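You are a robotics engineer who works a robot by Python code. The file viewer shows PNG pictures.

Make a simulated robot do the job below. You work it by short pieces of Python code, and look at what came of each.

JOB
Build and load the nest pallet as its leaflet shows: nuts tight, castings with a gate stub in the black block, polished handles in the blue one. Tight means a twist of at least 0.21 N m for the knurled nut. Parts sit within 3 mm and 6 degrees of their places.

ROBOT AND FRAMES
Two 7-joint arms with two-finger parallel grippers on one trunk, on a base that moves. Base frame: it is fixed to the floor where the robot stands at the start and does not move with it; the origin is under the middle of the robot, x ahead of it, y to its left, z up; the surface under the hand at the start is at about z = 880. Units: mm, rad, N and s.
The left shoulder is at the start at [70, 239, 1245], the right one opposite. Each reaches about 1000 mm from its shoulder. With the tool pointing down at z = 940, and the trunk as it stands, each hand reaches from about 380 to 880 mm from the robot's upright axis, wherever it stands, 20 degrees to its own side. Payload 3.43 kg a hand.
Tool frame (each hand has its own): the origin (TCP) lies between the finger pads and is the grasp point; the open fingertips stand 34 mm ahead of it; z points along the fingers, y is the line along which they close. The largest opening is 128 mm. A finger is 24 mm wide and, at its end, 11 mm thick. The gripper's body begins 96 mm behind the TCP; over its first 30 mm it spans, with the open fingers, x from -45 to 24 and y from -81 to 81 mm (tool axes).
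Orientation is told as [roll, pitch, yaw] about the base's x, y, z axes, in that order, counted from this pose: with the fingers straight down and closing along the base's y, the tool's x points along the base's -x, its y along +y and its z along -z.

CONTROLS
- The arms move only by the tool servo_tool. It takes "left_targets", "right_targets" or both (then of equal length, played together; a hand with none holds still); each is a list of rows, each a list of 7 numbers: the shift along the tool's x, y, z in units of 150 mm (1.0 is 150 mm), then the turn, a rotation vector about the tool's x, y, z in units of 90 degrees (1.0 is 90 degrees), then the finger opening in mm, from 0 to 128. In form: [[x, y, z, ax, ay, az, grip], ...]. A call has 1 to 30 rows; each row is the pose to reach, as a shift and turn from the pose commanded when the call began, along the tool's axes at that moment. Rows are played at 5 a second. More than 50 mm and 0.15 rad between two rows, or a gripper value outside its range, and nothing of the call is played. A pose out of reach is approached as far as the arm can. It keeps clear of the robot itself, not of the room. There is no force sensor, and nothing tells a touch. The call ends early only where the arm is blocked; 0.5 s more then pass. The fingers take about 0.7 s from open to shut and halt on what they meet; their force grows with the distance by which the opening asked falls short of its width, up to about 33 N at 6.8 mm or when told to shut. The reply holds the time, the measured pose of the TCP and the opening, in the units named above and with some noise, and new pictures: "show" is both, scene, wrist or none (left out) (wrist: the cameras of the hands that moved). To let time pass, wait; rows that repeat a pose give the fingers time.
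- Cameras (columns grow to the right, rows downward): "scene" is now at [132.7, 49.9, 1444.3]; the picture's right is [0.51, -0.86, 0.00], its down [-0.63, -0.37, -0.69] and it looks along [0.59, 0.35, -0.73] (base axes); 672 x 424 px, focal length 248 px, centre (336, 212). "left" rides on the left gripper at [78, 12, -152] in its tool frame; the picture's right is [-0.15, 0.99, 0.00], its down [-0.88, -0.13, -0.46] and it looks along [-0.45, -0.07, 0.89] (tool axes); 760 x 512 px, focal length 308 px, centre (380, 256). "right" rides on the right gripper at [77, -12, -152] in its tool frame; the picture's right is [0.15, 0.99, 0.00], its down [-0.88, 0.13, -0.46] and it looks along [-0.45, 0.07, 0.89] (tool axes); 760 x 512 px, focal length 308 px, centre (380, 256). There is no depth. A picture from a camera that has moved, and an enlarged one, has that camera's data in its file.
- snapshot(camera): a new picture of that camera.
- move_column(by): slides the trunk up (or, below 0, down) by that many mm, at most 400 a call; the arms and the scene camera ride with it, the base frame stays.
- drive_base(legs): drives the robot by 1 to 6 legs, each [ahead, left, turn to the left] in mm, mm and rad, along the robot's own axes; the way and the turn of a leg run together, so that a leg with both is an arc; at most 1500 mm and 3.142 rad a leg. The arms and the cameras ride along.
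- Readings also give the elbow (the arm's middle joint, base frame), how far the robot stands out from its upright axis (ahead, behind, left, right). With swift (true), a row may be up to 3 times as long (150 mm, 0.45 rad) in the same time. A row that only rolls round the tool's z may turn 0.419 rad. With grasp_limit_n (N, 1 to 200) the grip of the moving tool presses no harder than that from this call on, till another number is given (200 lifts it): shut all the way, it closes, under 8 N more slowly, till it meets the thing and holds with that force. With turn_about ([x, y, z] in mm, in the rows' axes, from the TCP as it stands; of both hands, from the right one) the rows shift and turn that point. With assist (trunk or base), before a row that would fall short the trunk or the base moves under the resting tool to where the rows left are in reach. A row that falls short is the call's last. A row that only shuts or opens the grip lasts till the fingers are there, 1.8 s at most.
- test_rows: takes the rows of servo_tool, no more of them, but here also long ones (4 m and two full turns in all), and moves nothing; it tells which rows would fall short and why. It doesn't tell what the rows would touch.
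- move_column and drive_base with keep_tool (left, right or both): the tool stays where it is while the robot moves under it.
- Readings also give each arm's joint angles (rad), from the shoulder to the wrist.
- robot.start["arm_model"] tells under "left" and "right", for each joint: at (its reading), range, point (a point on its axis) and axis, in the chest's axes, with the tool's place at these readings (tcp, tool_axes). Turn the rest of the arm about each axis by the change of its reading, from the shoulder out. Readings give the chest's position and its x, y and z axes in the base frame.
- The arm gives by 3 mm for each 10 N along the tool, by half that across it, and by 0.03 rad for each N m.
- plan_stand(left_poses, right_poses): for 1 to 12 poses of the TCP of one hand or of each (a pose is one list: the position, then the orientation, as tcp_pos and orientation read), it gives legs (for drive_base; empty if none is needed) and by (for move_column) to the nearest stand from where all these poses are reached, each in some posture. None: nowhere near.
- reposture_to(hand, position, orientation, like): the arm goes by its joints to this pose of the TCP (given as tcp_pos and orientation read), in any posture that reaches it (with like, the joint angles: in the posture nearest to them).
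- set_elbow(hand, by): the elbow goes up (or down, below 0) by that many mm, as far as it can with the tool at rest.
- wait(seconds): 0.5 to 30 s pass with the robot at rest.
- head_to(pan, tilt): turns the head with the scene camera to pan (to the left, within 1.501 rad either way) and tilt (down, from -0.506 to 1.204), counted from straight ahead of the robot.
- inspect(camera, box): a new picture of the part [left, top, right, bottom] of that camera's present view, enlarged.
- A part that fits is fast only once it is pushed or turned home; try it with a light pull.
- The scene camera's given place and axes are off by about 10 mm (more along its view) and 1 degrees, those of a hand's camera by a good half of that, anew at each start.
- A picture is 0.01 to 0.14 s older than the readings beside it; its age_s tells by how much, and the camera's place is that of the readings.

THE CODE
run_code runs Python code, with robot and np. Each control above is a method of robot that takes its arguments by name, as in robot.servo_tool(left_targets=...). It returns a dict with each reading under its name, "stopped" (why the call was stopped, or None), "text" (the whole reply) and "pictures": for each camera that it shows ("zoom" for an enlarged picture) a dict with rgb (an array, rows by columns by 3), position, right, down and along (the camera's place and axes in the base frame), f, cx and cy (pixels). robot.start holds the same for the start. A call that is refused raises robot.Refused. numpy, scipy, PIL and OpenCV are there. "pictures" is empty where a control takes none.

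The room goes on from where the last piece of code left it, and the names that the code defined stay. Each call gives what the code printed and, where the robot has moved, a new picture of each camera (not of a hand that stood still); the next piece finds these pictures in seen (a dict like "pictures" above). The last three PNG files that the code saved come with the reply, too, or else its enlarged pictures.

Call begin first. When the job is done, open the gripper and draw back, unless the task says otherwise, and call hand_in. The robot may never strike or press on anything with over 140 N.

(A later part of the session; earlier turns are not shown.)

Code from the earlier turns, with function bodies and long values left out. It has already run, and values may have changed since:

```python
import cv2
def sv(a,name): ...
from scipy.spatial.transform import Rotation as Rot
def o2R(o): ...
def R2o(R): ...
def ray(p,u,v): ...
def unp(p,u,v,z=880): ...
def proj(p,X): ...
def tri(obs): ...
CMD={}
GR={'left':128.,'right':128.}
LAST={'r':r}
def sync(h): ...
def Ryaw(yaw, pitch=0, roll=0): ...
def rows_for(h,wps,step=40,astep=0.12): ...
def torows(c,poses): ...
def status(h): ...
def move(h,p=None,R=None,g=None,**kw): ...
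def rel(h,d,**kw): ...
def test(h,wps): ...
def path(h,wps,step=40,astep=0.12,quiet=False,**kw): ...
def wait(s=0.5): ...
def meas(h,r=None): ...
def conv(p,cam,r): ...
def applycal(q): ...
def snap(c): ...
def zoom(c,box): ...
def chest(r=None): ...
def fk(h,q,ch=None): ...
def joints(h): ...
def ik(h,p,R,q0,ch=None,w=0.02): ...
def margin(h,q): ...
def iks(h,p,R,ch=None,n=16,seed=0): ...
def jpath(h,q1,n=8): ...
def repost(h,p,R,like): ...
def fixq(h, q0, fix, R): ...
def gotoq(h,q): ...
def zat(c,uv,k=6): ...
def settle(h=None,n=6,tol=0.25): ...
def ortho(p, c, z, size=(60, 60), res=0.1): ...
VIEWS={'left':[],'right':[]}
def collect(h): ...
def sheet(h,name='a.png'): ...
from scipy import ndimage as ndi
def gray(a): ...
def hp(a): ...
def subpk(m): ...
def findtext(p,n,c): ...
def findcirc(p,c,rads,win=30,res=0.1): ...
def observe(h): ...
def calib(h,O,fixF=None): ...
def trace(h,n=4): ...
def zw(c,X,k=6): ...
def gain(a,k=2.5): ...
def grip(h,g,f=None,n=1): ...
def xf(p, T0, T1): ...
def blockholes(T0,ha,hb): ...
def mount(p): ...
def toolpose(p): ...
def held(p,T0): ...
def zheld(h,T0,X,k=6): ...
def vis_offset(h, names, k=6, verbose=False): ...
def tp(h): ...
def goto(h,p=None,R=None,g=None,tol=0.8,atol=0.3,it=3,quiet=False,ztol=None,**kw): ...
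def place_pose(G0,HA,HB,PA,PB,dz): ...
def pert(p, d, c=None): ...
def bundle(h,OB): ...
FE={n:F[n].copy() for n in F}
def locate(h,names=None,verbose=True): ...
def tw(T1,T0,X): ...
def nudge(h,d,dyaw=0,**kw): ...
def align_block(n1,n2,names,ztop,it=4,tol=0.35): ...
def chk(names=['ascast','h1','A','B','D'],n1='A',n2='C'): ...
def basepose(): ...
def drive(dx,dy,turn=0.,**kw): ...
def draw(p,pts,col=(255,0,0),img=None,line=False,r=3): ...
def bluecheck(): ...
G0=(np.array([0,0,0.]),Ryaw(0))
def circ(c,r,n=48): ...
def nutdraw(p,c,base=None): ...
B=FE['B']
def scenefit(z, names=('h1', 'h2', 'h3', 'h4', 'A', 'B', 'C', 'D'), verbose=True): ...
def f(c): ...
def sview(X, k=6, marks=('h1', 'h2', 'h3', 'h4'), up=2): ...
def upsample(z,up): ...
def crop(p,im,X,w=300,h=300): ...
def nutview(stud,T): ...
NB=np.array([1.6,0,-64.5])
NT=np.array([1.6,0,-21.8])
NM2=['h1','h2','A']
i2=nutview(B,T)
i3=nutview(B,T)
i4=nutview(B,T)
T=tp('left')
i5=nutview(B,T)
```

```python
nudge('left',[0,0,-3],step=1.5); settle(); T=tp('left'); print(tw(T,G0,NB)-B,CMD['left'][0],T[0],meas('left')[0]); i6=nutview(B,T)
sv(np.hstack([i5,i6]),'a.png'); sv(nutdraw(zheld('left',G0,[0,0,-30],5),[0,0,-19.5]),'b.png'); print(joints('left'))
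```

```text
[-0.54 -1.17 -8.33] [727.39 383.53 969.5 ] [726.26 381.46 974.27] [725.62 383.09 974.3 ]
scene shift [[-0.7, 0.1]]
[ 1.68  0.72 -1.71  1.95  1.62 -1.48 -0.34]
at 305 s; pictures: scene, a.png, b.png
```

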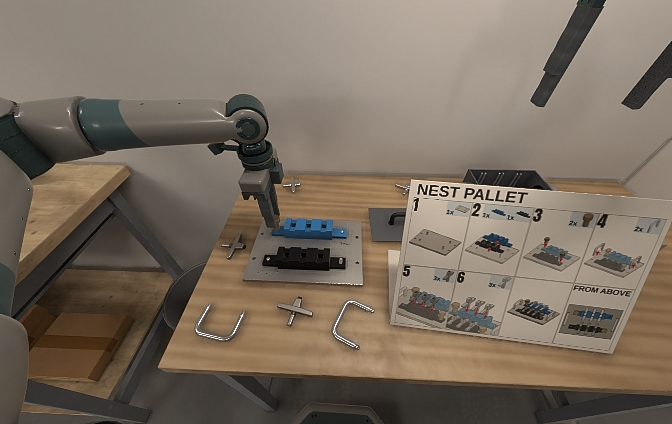

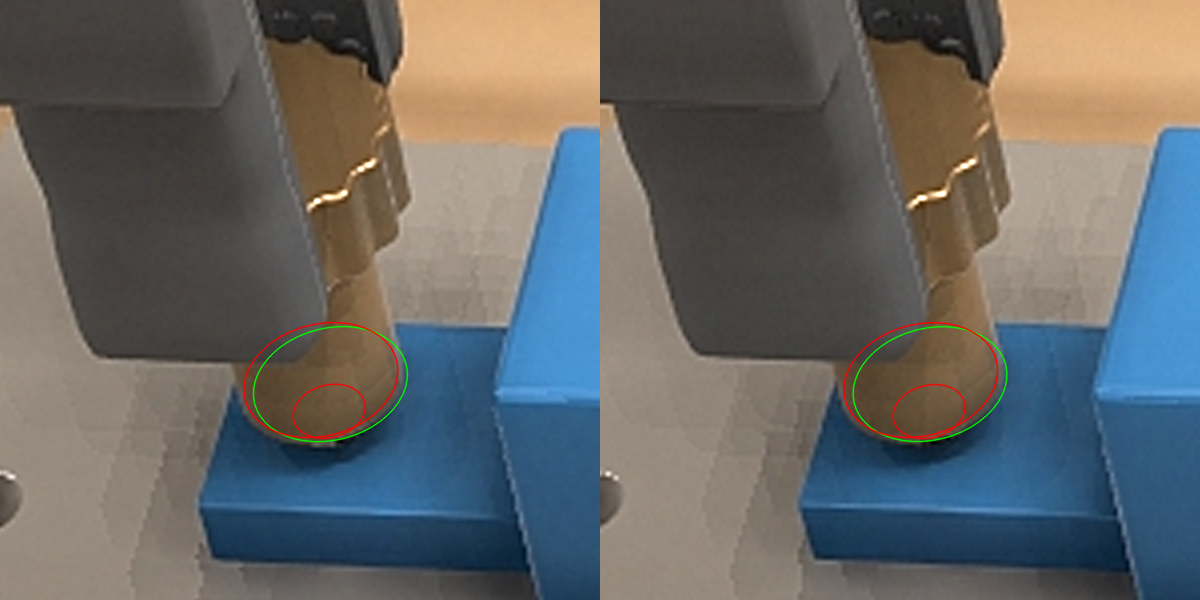

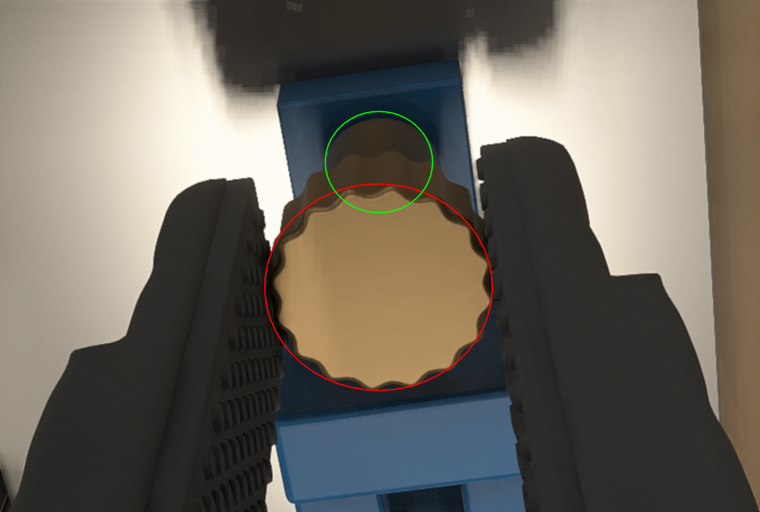

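```python
def teeth(p,c):
    o=np.log(gray(ortho(p,c,c[2],(36,36),0.1))+8); o=cv2.GaussianBlur(o,(0,0),1.0)
    t=np.linspace(0,2*np.pi,720,endpoint=False); best=0
    for r in np.arange(12.4,14.2,0.3):
        v=ndi.map_coordinates(o,[179.5-r*np.cos(t)*10,179.5-r*np.sin(t)*10],order=1)
        v=v-ndi.gaussian_filter1d(v,30,mode='wrap'); w=(np.abs(np.sin(t))<0.75)
        best=best+np.sum(v*w*np.exp(-16j*t))*np.sign(1)
    return o
def nutpic():
    z=zheld('left',G0,[0,0,-28],6); return gain(ortho(z,[NT[0],0],NT[2],(40,36),0.125),1.4)
def turn(deg,off,dz=0,astep=0.14):
    p0,Ra=CMD['left']; M0=Ra@G0[1].T; ax=p0+M0@np.array([off,0,0]); n=int(np.ceil(abs(np.radians(deg))/astep)); w=[]
    for i in range(1,n+1):
        M=Rot.from_euler('z',np.radians(deg*i/n)).as_matrix()
        w.append((ax-M@M0@np.array([off,0,0])+[0,0,dz*i/n],M@Ra,None))
    return path('left',w,astep=0.15,quiet=True)
def yawof(R): return np.degrees(R2o(R)[2])
def rep():
    T=tp('left'); e=np.degrees(Rot.from_matrix(T[1]@CMD['left'][1].T).as_rotvec())
    print('yaw',yawof(CMD['left'][1]).round(1),'cmd',CMD['left'][0],'cam',T[0],'read z',meas('left')[0][2],'roterr',e,'gap',LAST['r']['left_finger_gap'],'j7',joints('left')[6])
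nudge('left',[0,0,1.5]); ims=[nutpic()]; rep()
for i in range(4):
    turn(-35,1.6,-0.15); settle(); rep(); ims.append(nutpic())
sv(np.hstack(ims),'b.png'); i7=nutview(B,tp('left')); sv(np.hstack([i6,i7]),'a.png')
```

```text
yaw -90.0 cmd [727.39 383.53 971.  ] cam [726.3  381.45 974.26] read z 974.3 roterr [0.01 0.12 0.42] gap 27.3 j7 -0.34
yaw -125.0 cmd [728.3  383.24 970.85] cam [728.91 383.25 973.19] read z 973.2 roterr [0.06 0.01 0.44] gap 27.3 j7 -0.951
yaw -160.0 cmd [728.89 382.48 970.7 ] cam [728.61 381.75 973.55] read z 975.5 roterr [ 0.06 -0.21  0.32] gap 27.3 j7 -1.56
yaw 165.0 cmd [728.93 381.52 970.55] cam [728.3  381.03 972.8 ] read z 973.7 roterr [ 0.04 -0.14  0.55] gap 27.3 j7 -2.166
yaw 130.0 cmd [728.42 380.7  970.4 ] cam [728.25 379.66 972.88] read z 972.7 roterr [-0.25 -0.25  0.05] gap 27.3 j7 -2.78
scene shift [[-0.6, 0.1]]
at 314 s; pictures: scene, left, b.png, a.png
```

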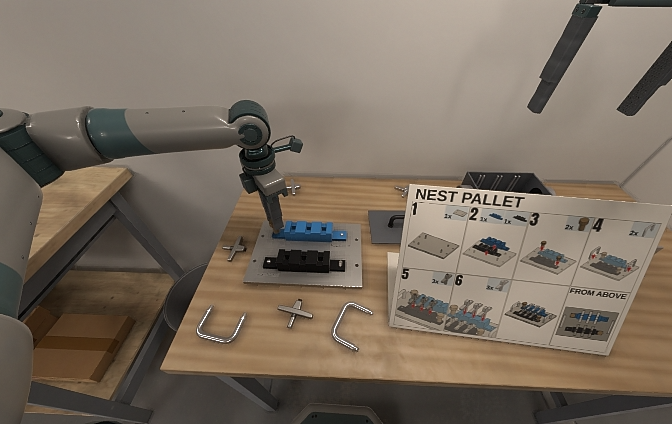

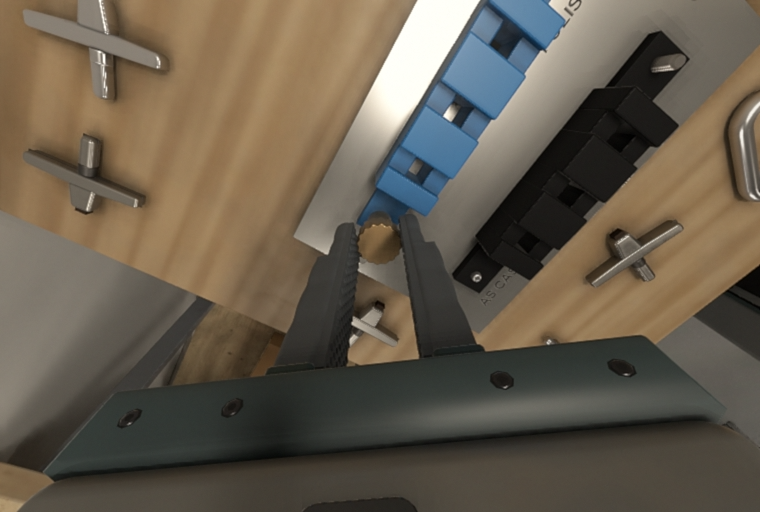

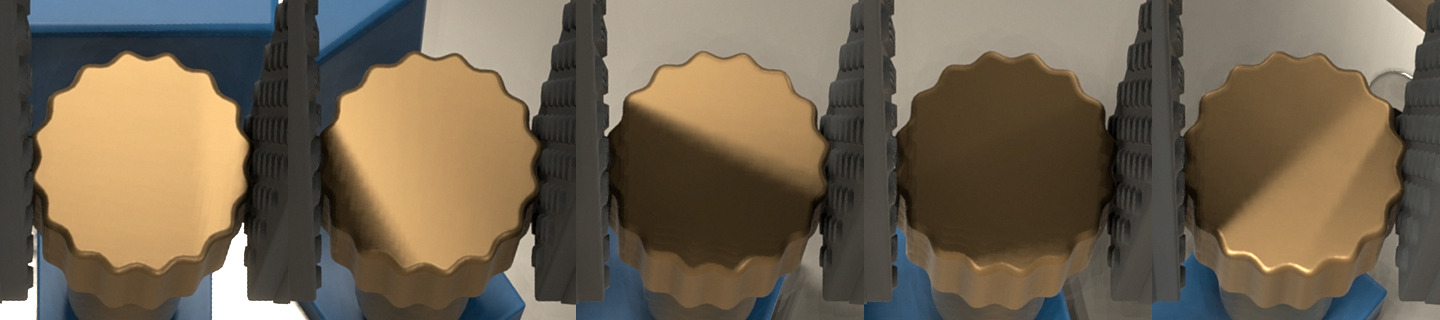

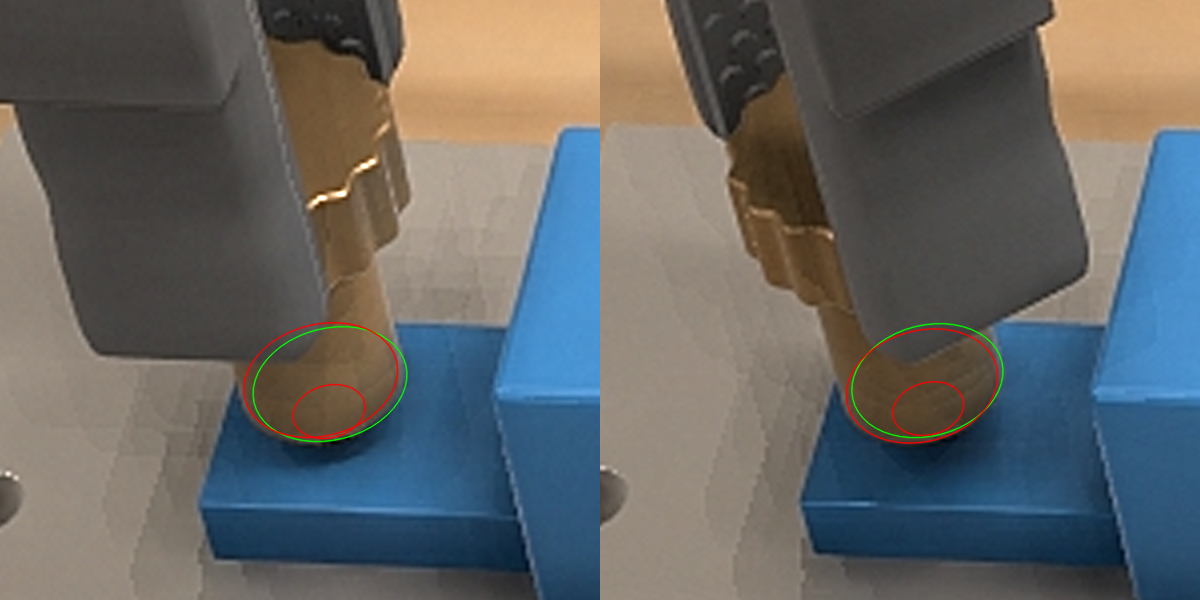

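```python
def spin(deg,dz=0,astep=0.25):
    p0,Ra=CMD['left']; n=int(np.ceil(abs(np.radians(deg))/astep)); poses=[]
    for i in range(1,n+1):
        poses.append((p0+[0,0,dz*i/n],Rot.from_euler('z',np.radians(deg*i/n)).as_matrix()@Ra,GR['left']))
    per=max(1,int(2.6/astep))
    while poses:
        ch,poses=poses[:per],poses[per:]
        r=robot.servo_tool(left_targets=torows(CMD['left'],ch),show='none'); LAST['r']=r
        CMD['left']=(ch[-1][0],ch[-1][1])
        if r['stopped'] or 'out of reach' in r['text']:
            print('STOPPED',r['stopped'],[l for l in r['text'].split('\n') if 'reach' in l or 'block' in l or 'stop' in l]); rep(); return False
    return True
NT=np.array([0.,0,-21.8]); NB=np.array([0,0,-64.5])
nudge('left',[0,0,2]); grip('left',42)
move('left',[727.1,381.4,972.4],quiet=True)
spin(310,astep=0.35); settle(); rep(); ims=[nutpic()]
grip('left',0,22,n=3); ims.append(nutpic())
sv(np.hstack(ims),'b.png'); i8=nutview(B,tp('left')); sv(np.hstack([i7,i8]),'a.png')
```

```text
left pos [727.93 380.52 973.7 ] rpy [ -0.06   0.29 130.06] gap 42.3 | err [-0.49 -0.18  1.3 ] [-0.18 -0.23  0.06]
yaw 80.0 cmd [727.1 381.4 972.4] cam [727.06 379.72 972.26] read z 971.6 roterr [0.13 0.13 0.37] gap 42.3 j7 2.632
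left pos [726.76 381.44 971.8 ] rpy [ 0.17 -0.17 80.33] gap 27.3 | err [-0.34  0.04 -0.6 ] [0.2  0.14 0.33]
scene shift [[-0.7, 0.0]]
at 325 s; pictures: scene, left, b.png, a.png
```

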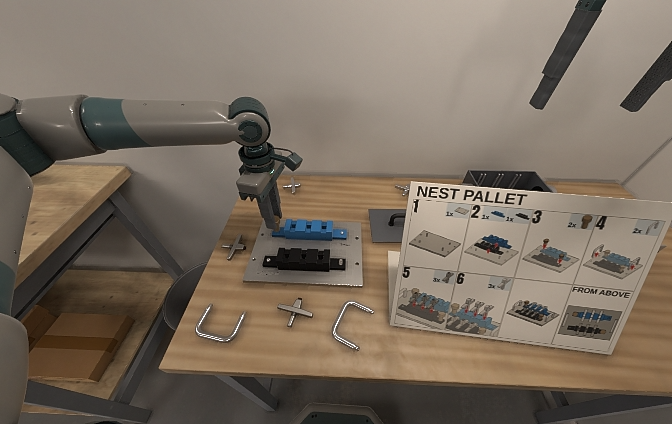

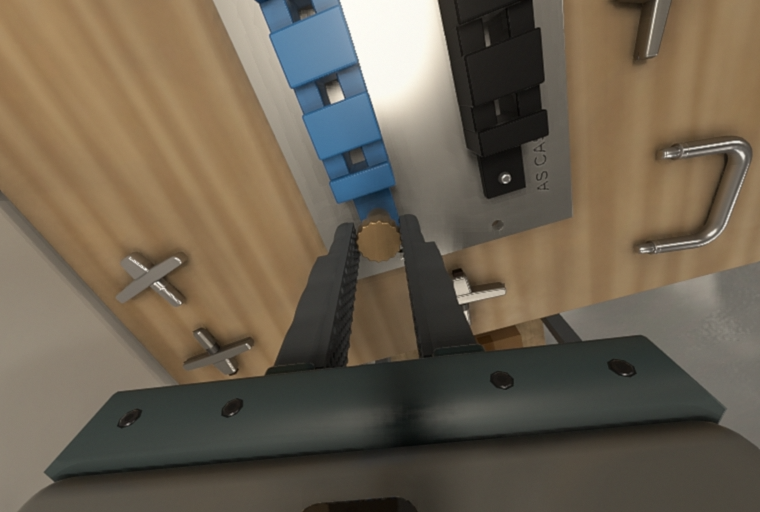

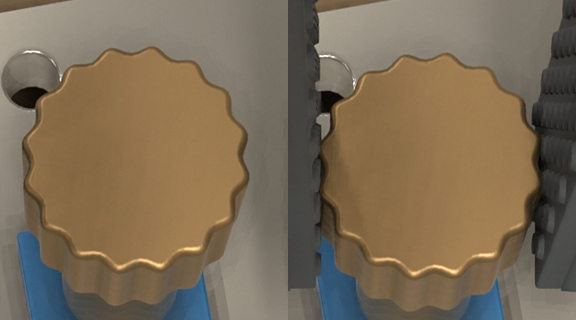

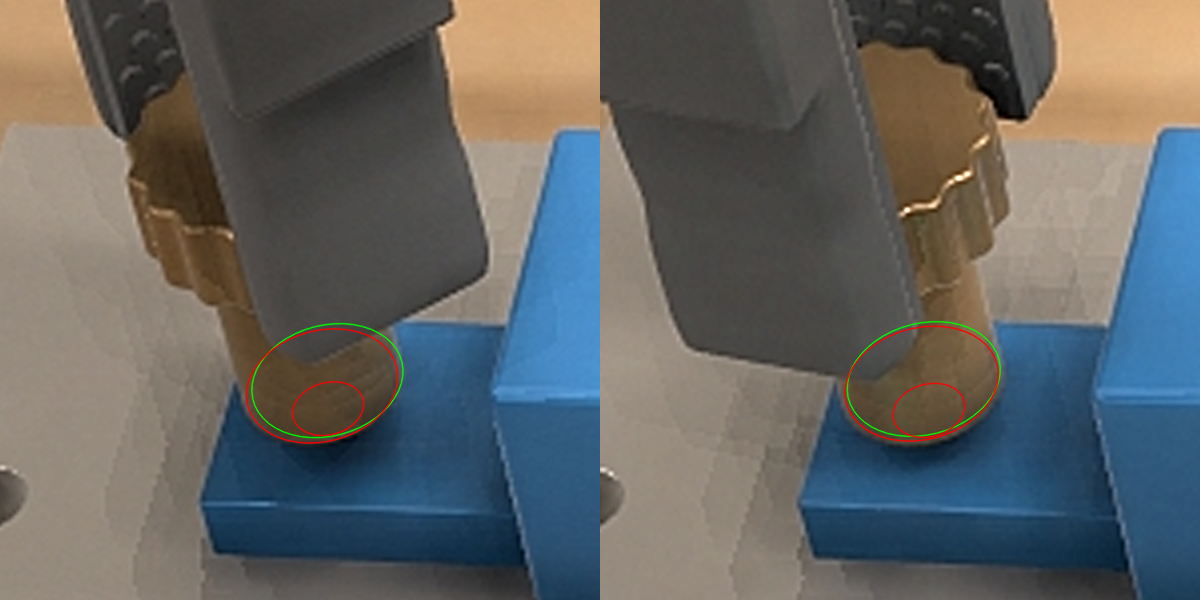

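```python
def phase(im):
    # teeth phase in degrees (mod 22.5) and centre, from a nutpic
    g=cv2.GaussianBlur(im.astype(np.float32),(0,0),1.0); g=np.log(g+10)
    gx=cv2.Sobel(g,cv2.CV_32F,1,0); gy=cv2.Sobel(g,cv2.CV_32F,0,1); m=np.minimum(np.sqrt((gx**2+gy**2).sum(2)),0.8); m=cv2.GaussianBlur(m,(0,0),1.0)
    t=np.radians(np.r_[np.arange(-56,56,0.75),np.arange(135,225,1.5)]); best=(-1,)
    for ph in np.arange(0,22.5,0.75):
        r=(13.25+0.55*np.cos(16*(t-np.radians(ph))))*8
        K=np.zeros((241,241),np.float32); np.add.at(K,(np.round(120-r*np.cos(t)).astype(int),np.round(120+r*np.sin(t)).astype(int)),1)
        c=cv2.matchTemplate(m,K,cv2.TM_CCORR); i,j=np.unravel_index(c.argmax(),c.shape)
        if c[i,j]>best[0]: best=(float(c[i,j]),ph,(159.5-(i+120))/8,(143.5-(j+120))/8)
    return np.round(best[1:],1)
def stroke(parts=(56.25,)*5+(33.75,),pitch=1.25):
    ims=[nutpic()]; p0=phase(ims[0]); print('phase',p0); slip=False
    for d in parts:
        spin(-d,-pitch*d/360,astep=0.2); settle(); rep(); ims.append(nutpic()); ph=phase(ims[-1]); print('   phase',ph)
        if abs((ph[0]-p0[0]+11.25)%22.5-11.25)>3: slip=True; break
    return slip,np.hstack(ims)
slip,im=stroke(); sv(im,'b.png'); i9=nutview(B,tp('left')); sv(np.hstack([i8,i9]),'a.png')
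```

```text
phase [ 8.2 -0.3  0.3]
yaw 23.8 cmd [727.1 381.4 972.2] cam [727.94 380.83 970.99] read z 971.6 roterr [0.06 0.22 0.16] gap 27.3 j7 1.646
   phase [ 9.  -0.2  0.3]
yaw -32.5 cmd [727.1  381.4  972.01] cam [726.65 379.95 971.58] read z 972.7 roterr [0.2  0.09 0.16] gap 27.3 j7 0.667
   phase [ 9.  -0.3  0.1]
yaw -88.8 cmd [727.1  381.4  971.81] cam [725.26 380.91 972.08] read z 972.5 roterr [0.21 0.02 0.21] gap 27.3 j7 -0.312
   phase [ 9.  -0.4  0.2]
yaw -145.0 cmd [727.1  381.4  971.62] cam [726.69 380.89 971.97] read z 972.3 roterr [ 0.04 -0.21 -0.09] gap 27.3 j7 -1.297
   phase [ 8.2 -0.4  0.3]
yaw 158.8 cmd [727.1  381.4  971.42] cam [727.56 381.44 971.89] read z 971.8 roterr [-0.17 -0.04  0.17] gap 27.3 j7 -2.278
   phase [ 7.5 -0.7  0.4]
yaw 125.0 cmd [727.1  381.4  971.31] cam [728.11 380.25 970.31] read z 971.7 roterr [-0.16 -0.08  0.17] gap 27.3 j7 -2.866
   phase [ 8.2 -0.3  0.2]
scene shift [[-0.7, -0.2]]
at 338 s; pictures: scene, left, a.png
```

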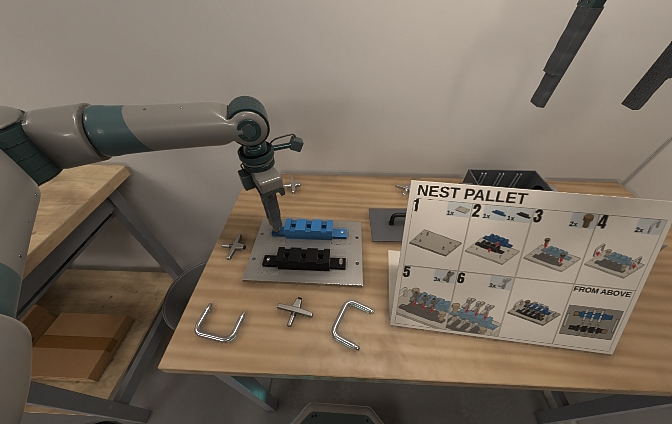

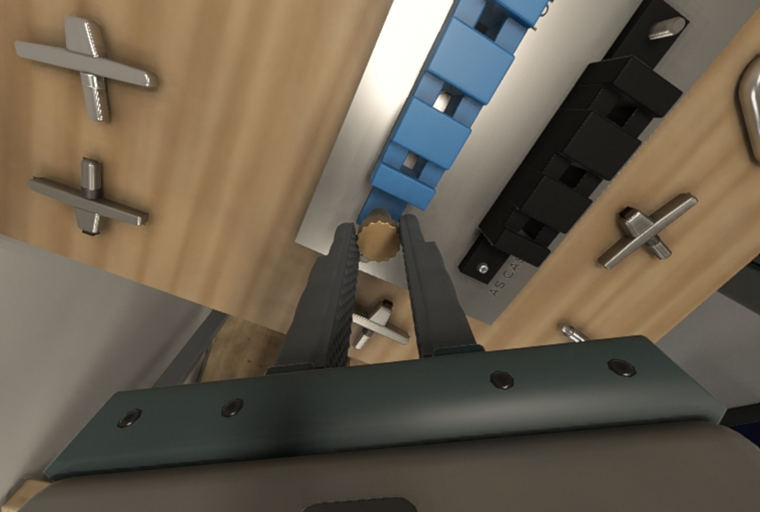

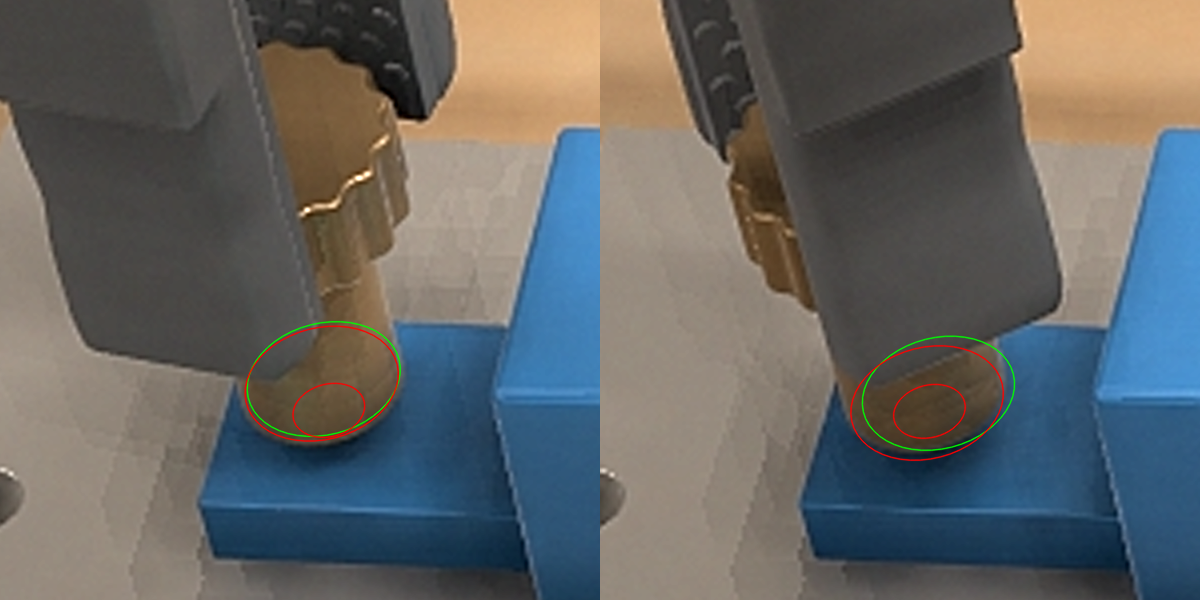

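```python
def rep(short=True):
    T=tp('left'); e=np.degrees(Rot.from_matrix(T[1]@CMD['left'][1].T).as_rotvec())
    print('yaw',yawof(CMD['left'][1]).round(1),'cmdz',CMD['left'][0][2].round(1),'cam',T[0].round(1),'rot',e[2].round(2),'gap',LAST['r']['left_finger_gap'],'j7',joints('left')[6],end=' ')
views=[i9]
for k in range(3):
    grip('left',42); spin(315,astep=0.35); grip('left',0,22,n=3)
    slip,im=stroke(); views.append(nutview(B,tp('left')))
    if slip: print('SLIP'); break
sv(im,'b.png'); sv(np.hstack([v[150:550,100:500] for v in views]),'a.png')
```

```text
left pos [726.91 380.65 973.5 ] rpy [  0.11   0.11 125.25] gap 42.6 | err [-0.19 -0.75  2.19] [-0.16  0.03  0.25]
left pos [727.39 379.86 971.2 ] rpy [ 0.   -0.17 80.44] gap 27.4 | err [ 0.29 -1.54 -0.11] [ 0.17 -0.03  0.44]
phase [ 8.2 -0.4  0.3]
yaw 23.8 cmdz 971.1 cam [726.  381.1 971. ] rot 0.36 gap 27.4 j7 1.656    phase [ 9.  -0.3  0.3]
yaw -32.5 cmdz 970.9 cam [725.6 380.6 970.5] rot 0.25 gap 27.4 j7 0.67    phase [ 9.  -0.3  0.2]
yaw -88.8 cmdz 970.7 cam [727.8 381.1 969.9] rot 0.41 gap 27.4 j7 -0.309    phase [ 9.  -0.4  0.2]
yaw -145.0 cmdz 970.5 cam [725.7 381.2 970.8] rot 0.17 gap 27.4 j7 -1.293    phase [ 9.  -0.3  0.2]
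yaw 158.8 cmdz 970.3 cam [727.  380.8 970.8] rot 0.17 gap 27.4 j7 -2.283    phase [ 7.5 -0.7  0.4]
yaw 125.0 cmdz 970.2 cam [727.6 381.7 970.6] rot 0.34 gap 27.4 j7 -2.866    phase [ 8.2 -0.3  0.2]
scene shift [[-1.2, 0.2]]
left pos [727.23 380.97 971.6 ] rpy [  0.11  -0.06 125.25] gap 41.2 | err [ 0.13 -0.43  1.39] [-0.02  0.13  0.25]
left pos [725.93 378.98 970.9 ] rpy [ 0.    0.23 80.33] gap 27.6 | err [-1.17 -2.42  0.69] [-0.23  0.04  0.33]
phase [ 8.2 -0.1  0.3]
yaw 23.8 cmdz 970.0 cam [725.6 381.2 971.6] rot -0.01 gap 27.6 j7 1.641    phase [9.  0.1 0.3]
yaw -32.5 cmdz 969.8 cam [726.  380.4 971.3] rot 0.37 gap 27.6 j7 0.672    phase [ 8.2 -0.1  0.1]
yaw -88.8 cmdz 969.6 cam [726.7 381.7 970.8] rot 0.19 gap 27.6 j7 -0.312    phase [ 9.  -0.1  0.2]
yaw -145.0 cmdz 969.4 cam [727.6 381.8 970.8] rot 0.07 gap 27.6 j7 -1.297    phase [ 8.2 -0.1  0.3]
yaw 158.8 cmdz 969.2 cam [727.3 380.  970.1] rot 0.14 gap 27.6 j7 -2.276    phase [ 7.5 -0.4  0.6]
yaw 125.0 cmdz 969.1 cam [726.8 379.9 969.7] rot 0.04 gap 27.6 j7 -2.868    phase [ 7.5 -0.1  0.3]
scene shift [[-1.2, 0.4]]
left pos [726.   381.06 969.9 ] rpy [  0.     0.17 125.54] gap 41.6 | err [-1.1  -0.34  0.78] [-0.14 -0.1   0.54]
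left pos [727.36 381.98 970.1 ] rpy [ 0.   -0.11 80.33] gap 27.4 | err [0.26 0.58 0.98] [ 0.11 -0.02  0.33]
phase [ 8.2 -1.4  0.4]
yaw 23.8 cmdz 968.9 cam [727.  381.7 970.1] rot 0.3 gap 27.4 j7 1.649    phase [ 9.  -1.3  0.3]
yaw -32.5 cmdz 968.7 cam [726.3 379.6 969.7] rot 0.05 gap 27.4 j7 0.665    phase [ 8.2 -1.3  0.3]
yaw -88.8 cmdz 968.5 cam [726.5 380.9 971.5] rot 0.24 gap 27.4 j7 -0.312    phase [ 9.  -1.2  0.3]
yaw -145.0 cmdz 968.3 cam [726.  381.2 970.1] rot -0.14 gap 27.4 j7 -1.302    phase [ 8.2 -1.3  0.2]
yaw 158.8 cmdz 968.1 cam [727.7 380.4 969.6] rot 0.17 gap 27.4 j7 -2.279    phase [ 7.5 -1.6  0.6]
yaw 125.0 cmdz 968.0 cam [726.9 381.6 969.3] rot 0.33 gap 27.4 j7 -2.866    phase [ 8.2 -1.3  0.4]
scene shift [[-1.1, 0.3]]
at 401 s; pictures: scene, a.png
```

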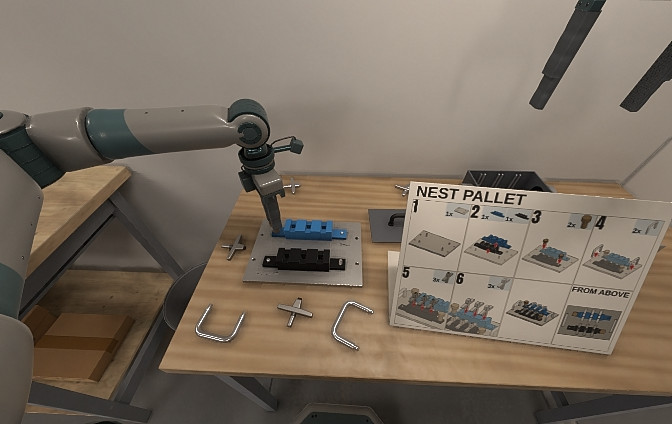

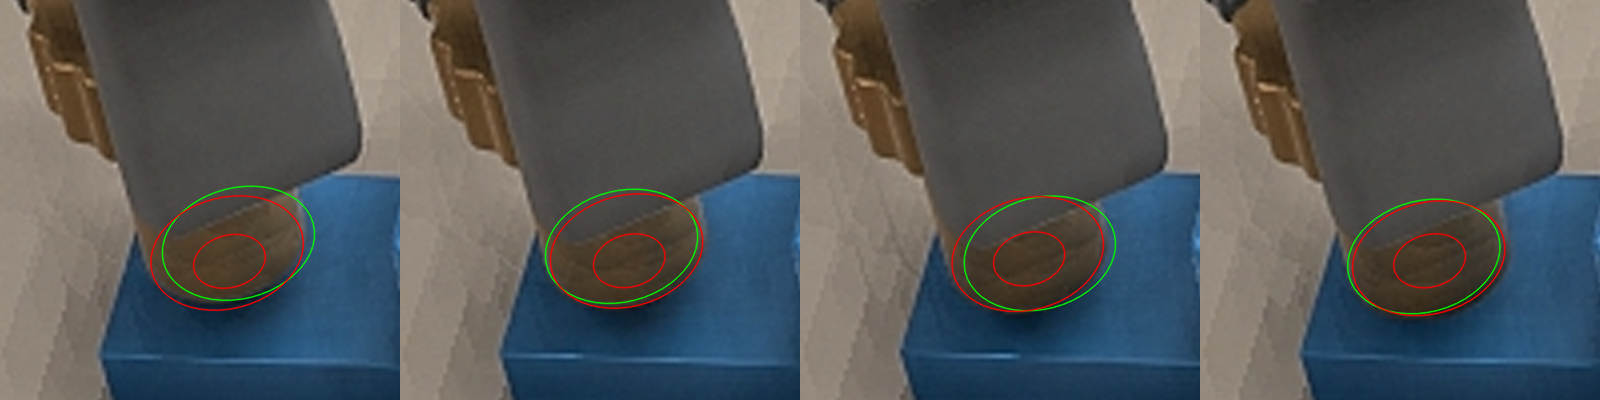

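```python
views=[views[-1]]
for k in range(2):
    grip('left',42); nudge('left',[0,0,0.6]); spin(315,astep=0.35); grip('left',0,22,n=3)
    slip,im=stroke(pitch=1.0); views.append(nutview(B,tp('left')))
    if slip: print('SLIP'); break
sv(im,'b.png'); sv(np.hstack([v[150:550,100:500] for v in views]),'a.png')
```

```text
left pos [726.03 382.11 969.1 ] rpy [  0.06  -0.06 125.19] gap 42.6 | err [-1.07  0.71  1.08] [0.01 0.08 0.19]
left pos [726.63 382.01 968.5 ] rpy [ 0.17  0.29 80.21] gap 27.4 | err [-0.47  0.61 -0.12] [-0.25  0.22  0.21]
phase [ 8.2 -1.1  0.3]
yaw 23.8 cmdz 968.5 cam [727.4 382.4 968.1] rot 0.6 gap 27.4 j7 1.655    phase [ 8.2 -0.9  0.3]
yaw -32.5 cmdz 968.3 cam [727.8 379.8 969.3] rot 0.61 gap 27.4 j7 0.674    phase [11.2 -1.8 -0.1]
yaw -88.8 cmdz 968.2 cam [726.2 380.4 969.6] rot 0.63 gap 27.4 j7 -0.305    phase [ 3.  -1.8  0.3]
scene shift [[-1.1, 0.7]]
SLIP
at 416 s; pictures: scene, left, b.png, a.png
```

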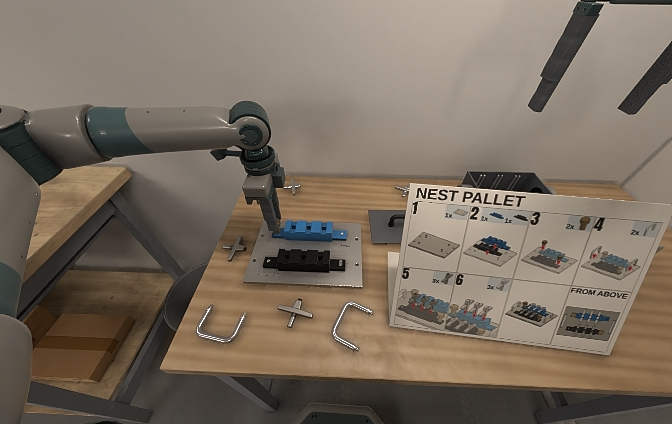

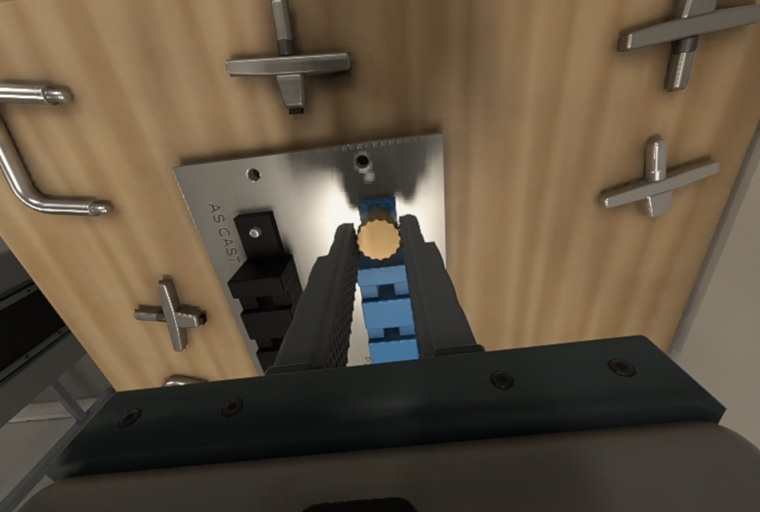

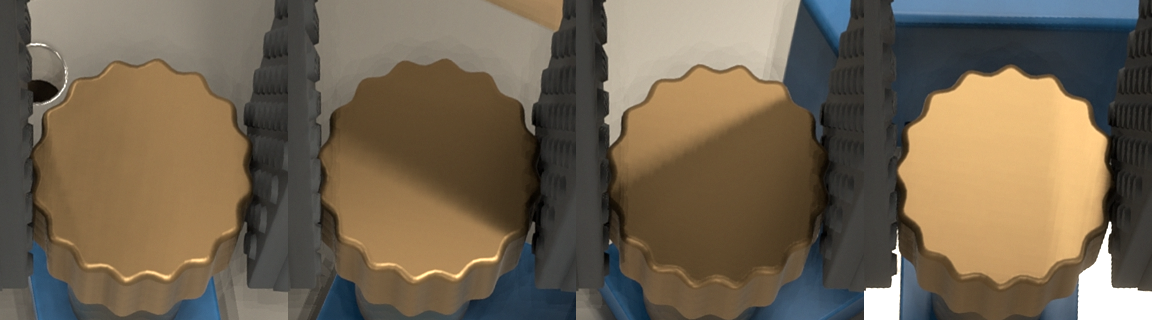

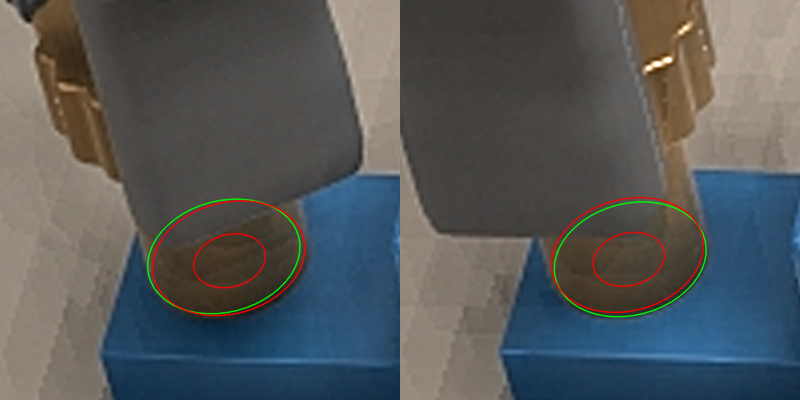

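```python
grip('left',0,200,n=3)
ims=[nutpic()]; print(phase(ims[0]))
for d in (2,2,3,5,5,5,8,8):
    spin(-d,0,astep=0.05); settle(); rep(); ims.append(nutpic()); print('read',(yawof(meas('left')[1])-yawof(CMD['left'][1])).round(2),phase(ims[-1]))
def relrot(p1,p2):
    # turn of the camera between two pictures, from features on the table plane (deg about z)
    sift=cv2.SIFT_create(); k1,d1=sift.detectAndCompute(cv2.cvtColor(p1['rgb'],cv2.COLOR_RGB2GRAY),None); k2,d2=sift.detectAndCompute(cv2.cvtColor(p2['rgb'],cv2.COLOR_RGB2GRAY),None)
    m=[a for a,b in cv2.BFMatcher().knnMatch(d1,d2,k=2) if a.distance<0.6*b.distance]
    A=np.array([k1[a.queryIdx].pt for a in m]); Bq=np.array([k2[a.trainIdx].pt for a in m])
    ok=(A[:,1]<330)&~((A[:,0]>240)&(A[:,0]<510)&(A[:,1]>200)); A,Bq=A[ok],Bq[ok]
    a=np.array([unp(p1,*u,895)[:2] for u in A]); b=np.array([unp(p1,*u,895)[:2] for u in Bq])
    M,inl=cv2.estimateAffinePartial2D(b,a,ransacReprojThreshold=0.8); return np.degrees(np.arctan2(M[1,0],M[0,0])),int(inl.sum())
pA=snap('left'); grip('left',42); wait(0.5); rep(); pB=snap('left'); print('spring back',relrot(pA,pB))
T=locate('left',['h1','h2','A','ascast'])
sv(np.hstack(ims[::2]),'b.png')
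```

```text
left pos [725.59 380.78 970.8 ] rpy [ -0.11   0.   -88.29] gap 27.5 | err [-1.51 -0.62  2.64] [-0.    0.11  0.46]
[ 3.  -1.8  0.3]
yaw -90.7 cmdz 968.2 cam [726.1 380.5 969.2] rot 0.9 gap 27.5 j7 -0.339 read 0.85 [ 3.  -1.8  0.3]
yaw -92.7 cmdz 968.2 cam [726.5 380.2 970.7] rot 0.77 gap 27.5 j7 -0.375 read 0.73 [ 2.2 -1.7  0.4]
yaw -95.7 cmdz 968.2 cam [726.  381.4 971. ] rot 0.93 gap 27.5 j7 -0.426 read 0.93 [ 1.5 -1.9  0.1]
yaw -100.7 cmdz 968.2 cam [726.6 381.1 970.3] rot 0.87 gap 27.0 j7 -0.513 read 0.94 [ 0.  -1.7  0.1]
yaw -105.7 cmdz 968.2 cam [726.4 380.9 968.9] rot 0.52 gap 27.5 j7 -0.606 read 0.67 [18.  -1.8  0.4]
yaw -110.7 cmdz 968.2 cam [726.2 381.3 969.6] rot 0.86 gap 27.5 j7 -0.693 read 0.91 [12.8 -1.4  0.1]
yaw -118.7 cmdz 968.2 cam [726.7 381.6 969.7] rot 0.89 gap 27.5 j7 -0.827 read 0.95 [ 6.  -1.2  0.1]
yaw -126.7 cmdz 968.2 cam [727.1 381.3 968.8] rot 0.57 gap 27.2 j7 -0.977 read 0.53 [21.8 -1.1  0.1]
left pos [728.88 381.47 967.7 ] rpy [   0.06   -0.06 -126.45] gap 42.1 | err [ 1.78  0.07 -0.46] [-0.08 -0.01  0.3 ]
yaw -126.7 cmdz 968.2 cam [728.3 382.6 968.3] rot 0.36 gap 42.1 j7 -0.981 spring back (np.float64(-0.25203677887083975), 16)
 h1[-0.3 -1.3]0.69 h2[-0.  -1.2]0.71 A[0.2 1.5]0.05X ascast[-0.2 -0.7]0.57X 
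  corr [ 0.09 -1.07  0.47] [-0.02  0.01  0.03] res [ 0.   0.1  0.  -0. ]
at 430 s; pictures: scene, left, b.png
```

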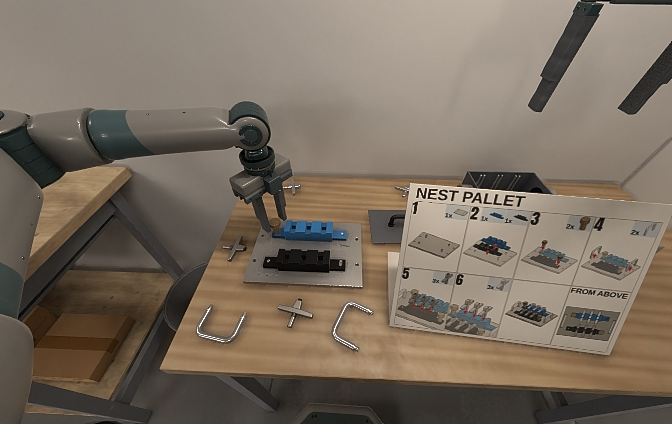

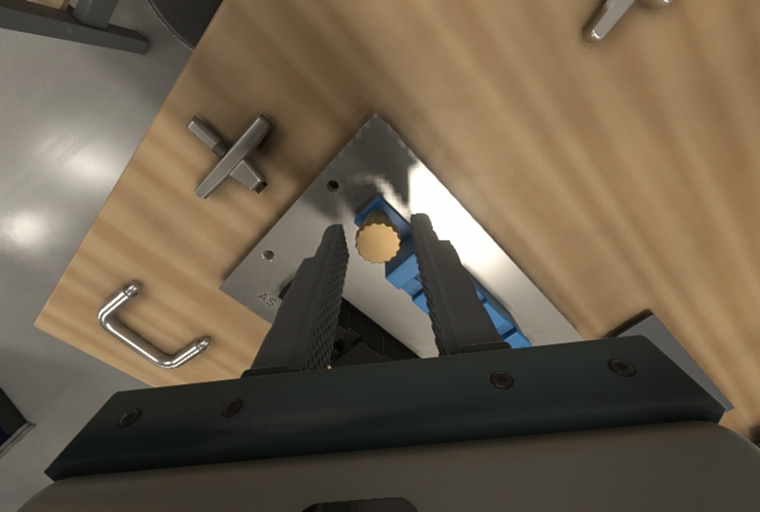

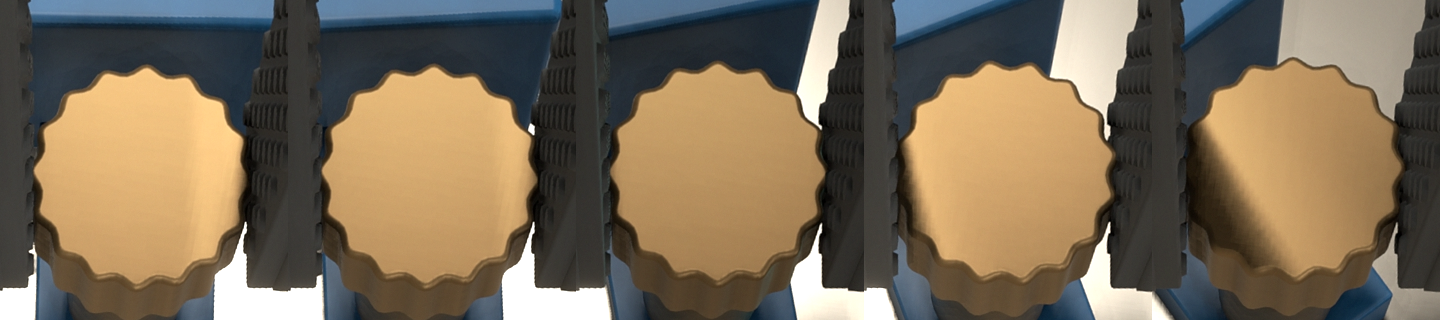

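```python
rel('left',[0,0,70],step=20); move('left',[640,470,1060],Ryaw(-60),64)
print(LAST['r']['trunk travel left (down, up)'],chest()[0])
r=robot.move_column(by=200); LAST['r']=r; settle(); CMD['left']=tp('left'); sync('right')
move('left',[560,600,1180],Ryaw(-30))
print(joints('left'),joints('right'),chest()[0],CMD['right'][0])
for p in ([751,-154,945],[757,-314,916],[926,-26,916],[865,215,916],[680,290,1100]):
    for yw in (0,90,-90,180):
        q,e=ik('right',np.array(p,float),Ryaw(yw),np.array([1.6,0.4,-1.6,1.5,1.6,-1.2,1.2-np.radians(yw)*(1 if yw<180 else 1)])); pts=fk('right',q)[2]
        print(p,yw,q,round(e,1),'elbow',pts[3].round(),'wrist',pts[5].round())
```

```text
left pos [ 726.41  380.08 1037.4 ] rpy [   0.06   -0.06 -126.45] gap 42.1 | err [-0.69 -1.32 -0.76] [-0.08 -0.01  0.3 ]
left pos [ 637.91  468.55 1061.5 ] rpy [ -0.29  -0.11 -59.53] gap 64.2 | err [-2.09 -1.45  1.5 ] [-0.24  0.19  0.47]
[-695.0, 245.0] [ 170.53  189.37 1213.9 ]
left pos [ 560.92  601.14 1180.6 ] rpy [  0.06   0.   -30.19] gap 64.2 | err [0.92 1.14 0.6 ] [ 0.05 -0.03 -0.19]
[ 1.7   1.43 -1.71  2.36  1.57 -1.55  0.4 ] [ 2.29  0.9  -1.78  1.64  2.05 -1.89  0.78] [ 169.42  190.79 1417.8 ] [ 709.82 -162.51 1489.3 ]
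[751, -154, 945] 0 [ 1.33  0.86 -1.86  1.63  1.36 -1.12  0.84] 0.0 elbow [ 528. -356. 1335.] wrist [ 751. -154. 1181.]
[751, -154, 945] 90 [ 1.32  0.86 -1.85  1.63  1.36 -1.12 -0.73] 0.0 elbow [ 527. -356. 1334.] wrist [ 751. -154. 1181.]
[751, -154, 945] -90 [ 1.33  0.86 -1.86  1.63  1.36 -1.11  2.41] 0.0 elbow [ 528. -356. 1335.] wrist [ 751. -154. 1181.]
[751, -154, 945] 180 [ 1.34  0.86 -1.87  1.63  1.37 -1.11 -2.3 ] 0.0 elbow [ 529. -355. 1337.] wrist [ 751. -154. 1181.]
[757, -314, 916] 0 [ 1.26  1.   -1.84  1.35  1.51 -1.02  0.39] 0.0 elbow [ 481. -394. 1330.] wrist [ 757. -314. 1152.]
[757, -314, 916] 90 [ 1.26  1.   -1.84  1.35  1.51 -1.02 -1.18] 0.0 elbow [ 481. -394. 1330.] wrist [ 757. -314. 1152.]
[757, -314, 916] -90 [ 1.26  1.   -1.84  1.35  1.51 -1.02  1.96] 0.0 elbow [ 481. -394. 1330.] wrist [ 757. -314. 1152.]
[757, -314, 916] 180 [ 1.26  1.   -1.84  1.35  1.51 -1.02 -2.75] 0.0 elbow [ 480. -394. 1330.] wrist [ 757. -314. 1152.]
[926, -26, 916] 0 [ 1.25  0.28 -1.73  0.71  1.54 -1.18  0.47] 0.0 elbow [ 634. -137. 1280.] wrist [ 926.  -26. 1152.]
[926, -26, 916] 90 [ 1.25  0.28 -1.73  0.72  1.54 -1.18 -1.1 ] 0.0 elbow [ 634. -137. 1280.] wrist [ 926.  -26. 1152.]
[926, -26, 916] -90 [ 1.25  0.28 -1.73  0.71  1.54 -1.18  2.04] 0.0 elbow [ 634. -137. 1280.] wrist [ 926.  -26. 1152.]
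[926, -26, 916] 180 [ 1.25  0.28 -1.74  0.72  1.55 -1.18 -2.67] 0.0 elbow [ 634. -137. 1281.] wrist [ 926.  -26. 1152.]
[865, 215, 916] 0 [ 1.25 -0.04 -1.78  0.78  1.47 -1.21  0.87] 0.0 elbow [ 638.   -3. 1275.] wrist [ 865.  215. 1152.]
[865, 215, 916] 90 [ 1.25 -0.04 -1.78  0.78  1.47 -1.21 -0.7 ] 0.0 elbow [ 638.   -3. 1275.] wrist [ 865.  215. 1152.]
[865, 215, 916] -90 [ 1.25 -0.04 -1.79  0.78  1.48 -1.2   2.44] 0.0 elbow [ 638.   -3. 1276.] wrist [ 865.  215. 1152.]
[865, 215, 916] 180 [ 1.25 -0.04 -1.78  0.78  1.47 -1.2  -2.27] 0.0 elbow [ 638.   -3. 1275.] wrist [ 865.  215. 1152.]
[680, 290, 1100] 0 [ 1.56  0.05 -1.78  1.67  1.54 -1.37  1.62] 0.0 elbow [ 665.  -41. 1405.] wrist [ 680.  290. 1336.]
[680, 290, 1100] 90 [ 1.56  0.05 -1.78  1.67  1.54 -1.37  0.05] 0.0 elbow [ 665.  -41. 1405.] wrist [ 680.  290. 1336.]
[680, 290, 1100] -90 [ 1.03 -0.01 -1.13  1.66  1.02 -2.    2.99] 2.7 elbow [ 610.  -17. 1210.] wrist [ 682.  289. 1335.]
[680, 290, 1100] 180 [ 1.56  0.05 -1.78  1.67  1.54 -1.37 -1.52] 0.0 elbow [ 665.  -41. 1405.] wrist [ 680.  290. 1336.]
at 441 s; pictures: scene, right, left
```

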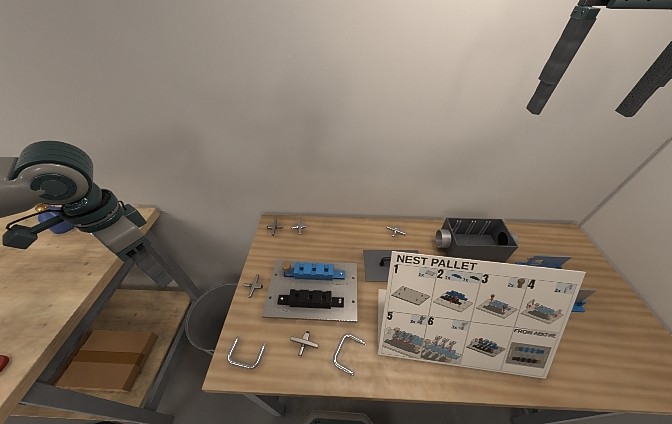

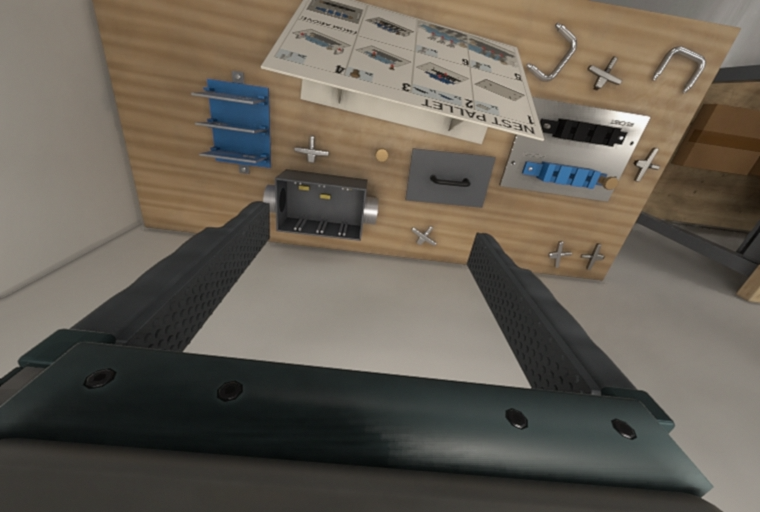

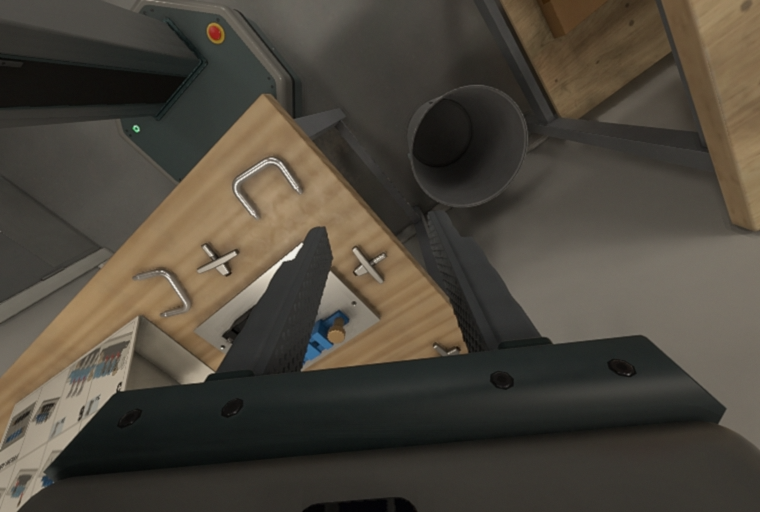

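```python
LT=(np.array([660,90,1137.]),np.array([613,-335,1147.]))
def segd(a,b,c,d):
    s=np.linspace(0,1,40)[:,None]; P=a+(b-a)*s; Q=c+(d-c)*s; return np.linalg.norm(P[:,None]-Q[None],axis=2).min()
def clear(h,q=None):
    q=joints(h) if q is None else q; p,R,pts=fk(h,q)
    cam=p+R@[95,0,-152]
    return dict(upper=round(segd(pts[1],pts[3],*LT)),fore=round(min(segd(pts[3],pts[4],*LT),segd(pts[4],pts[5],*LT))),hand=round(segd(pts[5],p,*LT)),cam=round(segd(cam,cam,*LT)))
path('right',[([700,100,1380],Ryaw(0),100),([700,300,1250],None,None),([700,300,1090],None,None)]); print(joints('right'),clear('right'))
FE0=FE
FEc={n:FE[n] for n in ('pol','h1','h2','h3','h4','A','C','D')}
def collect2(h):
    settle(); p=snap(h); v={'full':p}
    for n,X in FEc.items():
        uv=proj(p,X)
        if (X-p['position'])@p['along']>0 and 15<uv[0]<745 and 15<uv[1]<335: v[n]=zat(h,uv,k=6 if n!='pol' else 5)
    VIEWS[h].append(v)
collect2('right')
for pos,R in [([670,300,1030],Ryaw(0)),([690,310,1050],Ryaw(60)),([690,320,1060],Ryaw(120)),([670,300,1050],Ryaw(180)),([670,320,1060],Ryaw(225)),([690,320,1050],Ryaw(180,20)),([680,320,1040],Ryaw(90,20)),([680,320,1030],Ryaw(0,-22)),([690,310,1050],Ryaw(-50))]:
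    if not move('right',pos,R,quiet=True): break
    print(joints('right'),clear('right')); collect2('right')
```

```text
right pos [ 703.89  301.47 1089.8 ] rpy [-0.17 -0.29 -0.11] gap 99.9 | err [ 3.89  1.47 -0.2 ] [-0.17 -0.29 -0.12]
[ 1.76 -0.04 -2.05  1.6   1.76 -1.09  1.55] {'upper': 333, 'fore': 269, 'hand': 213, 'cam': 241}
[ 1.67 -0.07 -2.12  1.64  1.64 -1.01  1.67] {'upper': 303, 'fore': 221, 'hand': 208, 'cam': 230}
[ 1.66 -0.06 -2.04  1.57  1.66 -1.1   0.55] {'upper': 299, 'fore': 236, 'hand': 219, 'cam': 152}
[ 1.65 -0.07 -2.01  1.55  1.66 -1.13 -0.5 ] {'upper': 297, 'fore': 244, 'hand': 231, 'cam': 182}
[ 1.62 -0.02 -2.    1.65  1.58 -1.15 -1.48] {'upper': 288, 'fore': 225, 'hand': 208, 'cam': 242}
[ 1.61 -0.06 -1.97  1.61  1.59 -1.17 -2.27] {'upper': 290, 'fore': 238, 'hand': 228, 'cam': 314}
[ 1.61 -0.09 -2.04  1.76  1.16 -1.22 -1.14] {'upper': 290, 'fore': 227, 'hand': 226, 'cam': 252}
[ 1.46 -0.23 -1.9   1.31  1.53 -1.6  -0.  ] {'upper': 232, 'fore': 216, 'hand': 247, 'cam': 207}
[ 1.34 -0.02 -1.82  1.77  0.92 -1.5   1.9 ] {'upper': 183, 'fore': 156, 'hand': 230, 'cam': 261}
[ 1.24  0.03 -1.52  1.57  1.24 -1.61  2.4 ] {'upper': 149, 'fore': 146, 'hand': 219, 'cam': 300}
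at 476 s; pictures: scene, right, 1294_zoom.png, 1295_zoom.png, 1296_zoom.png
```

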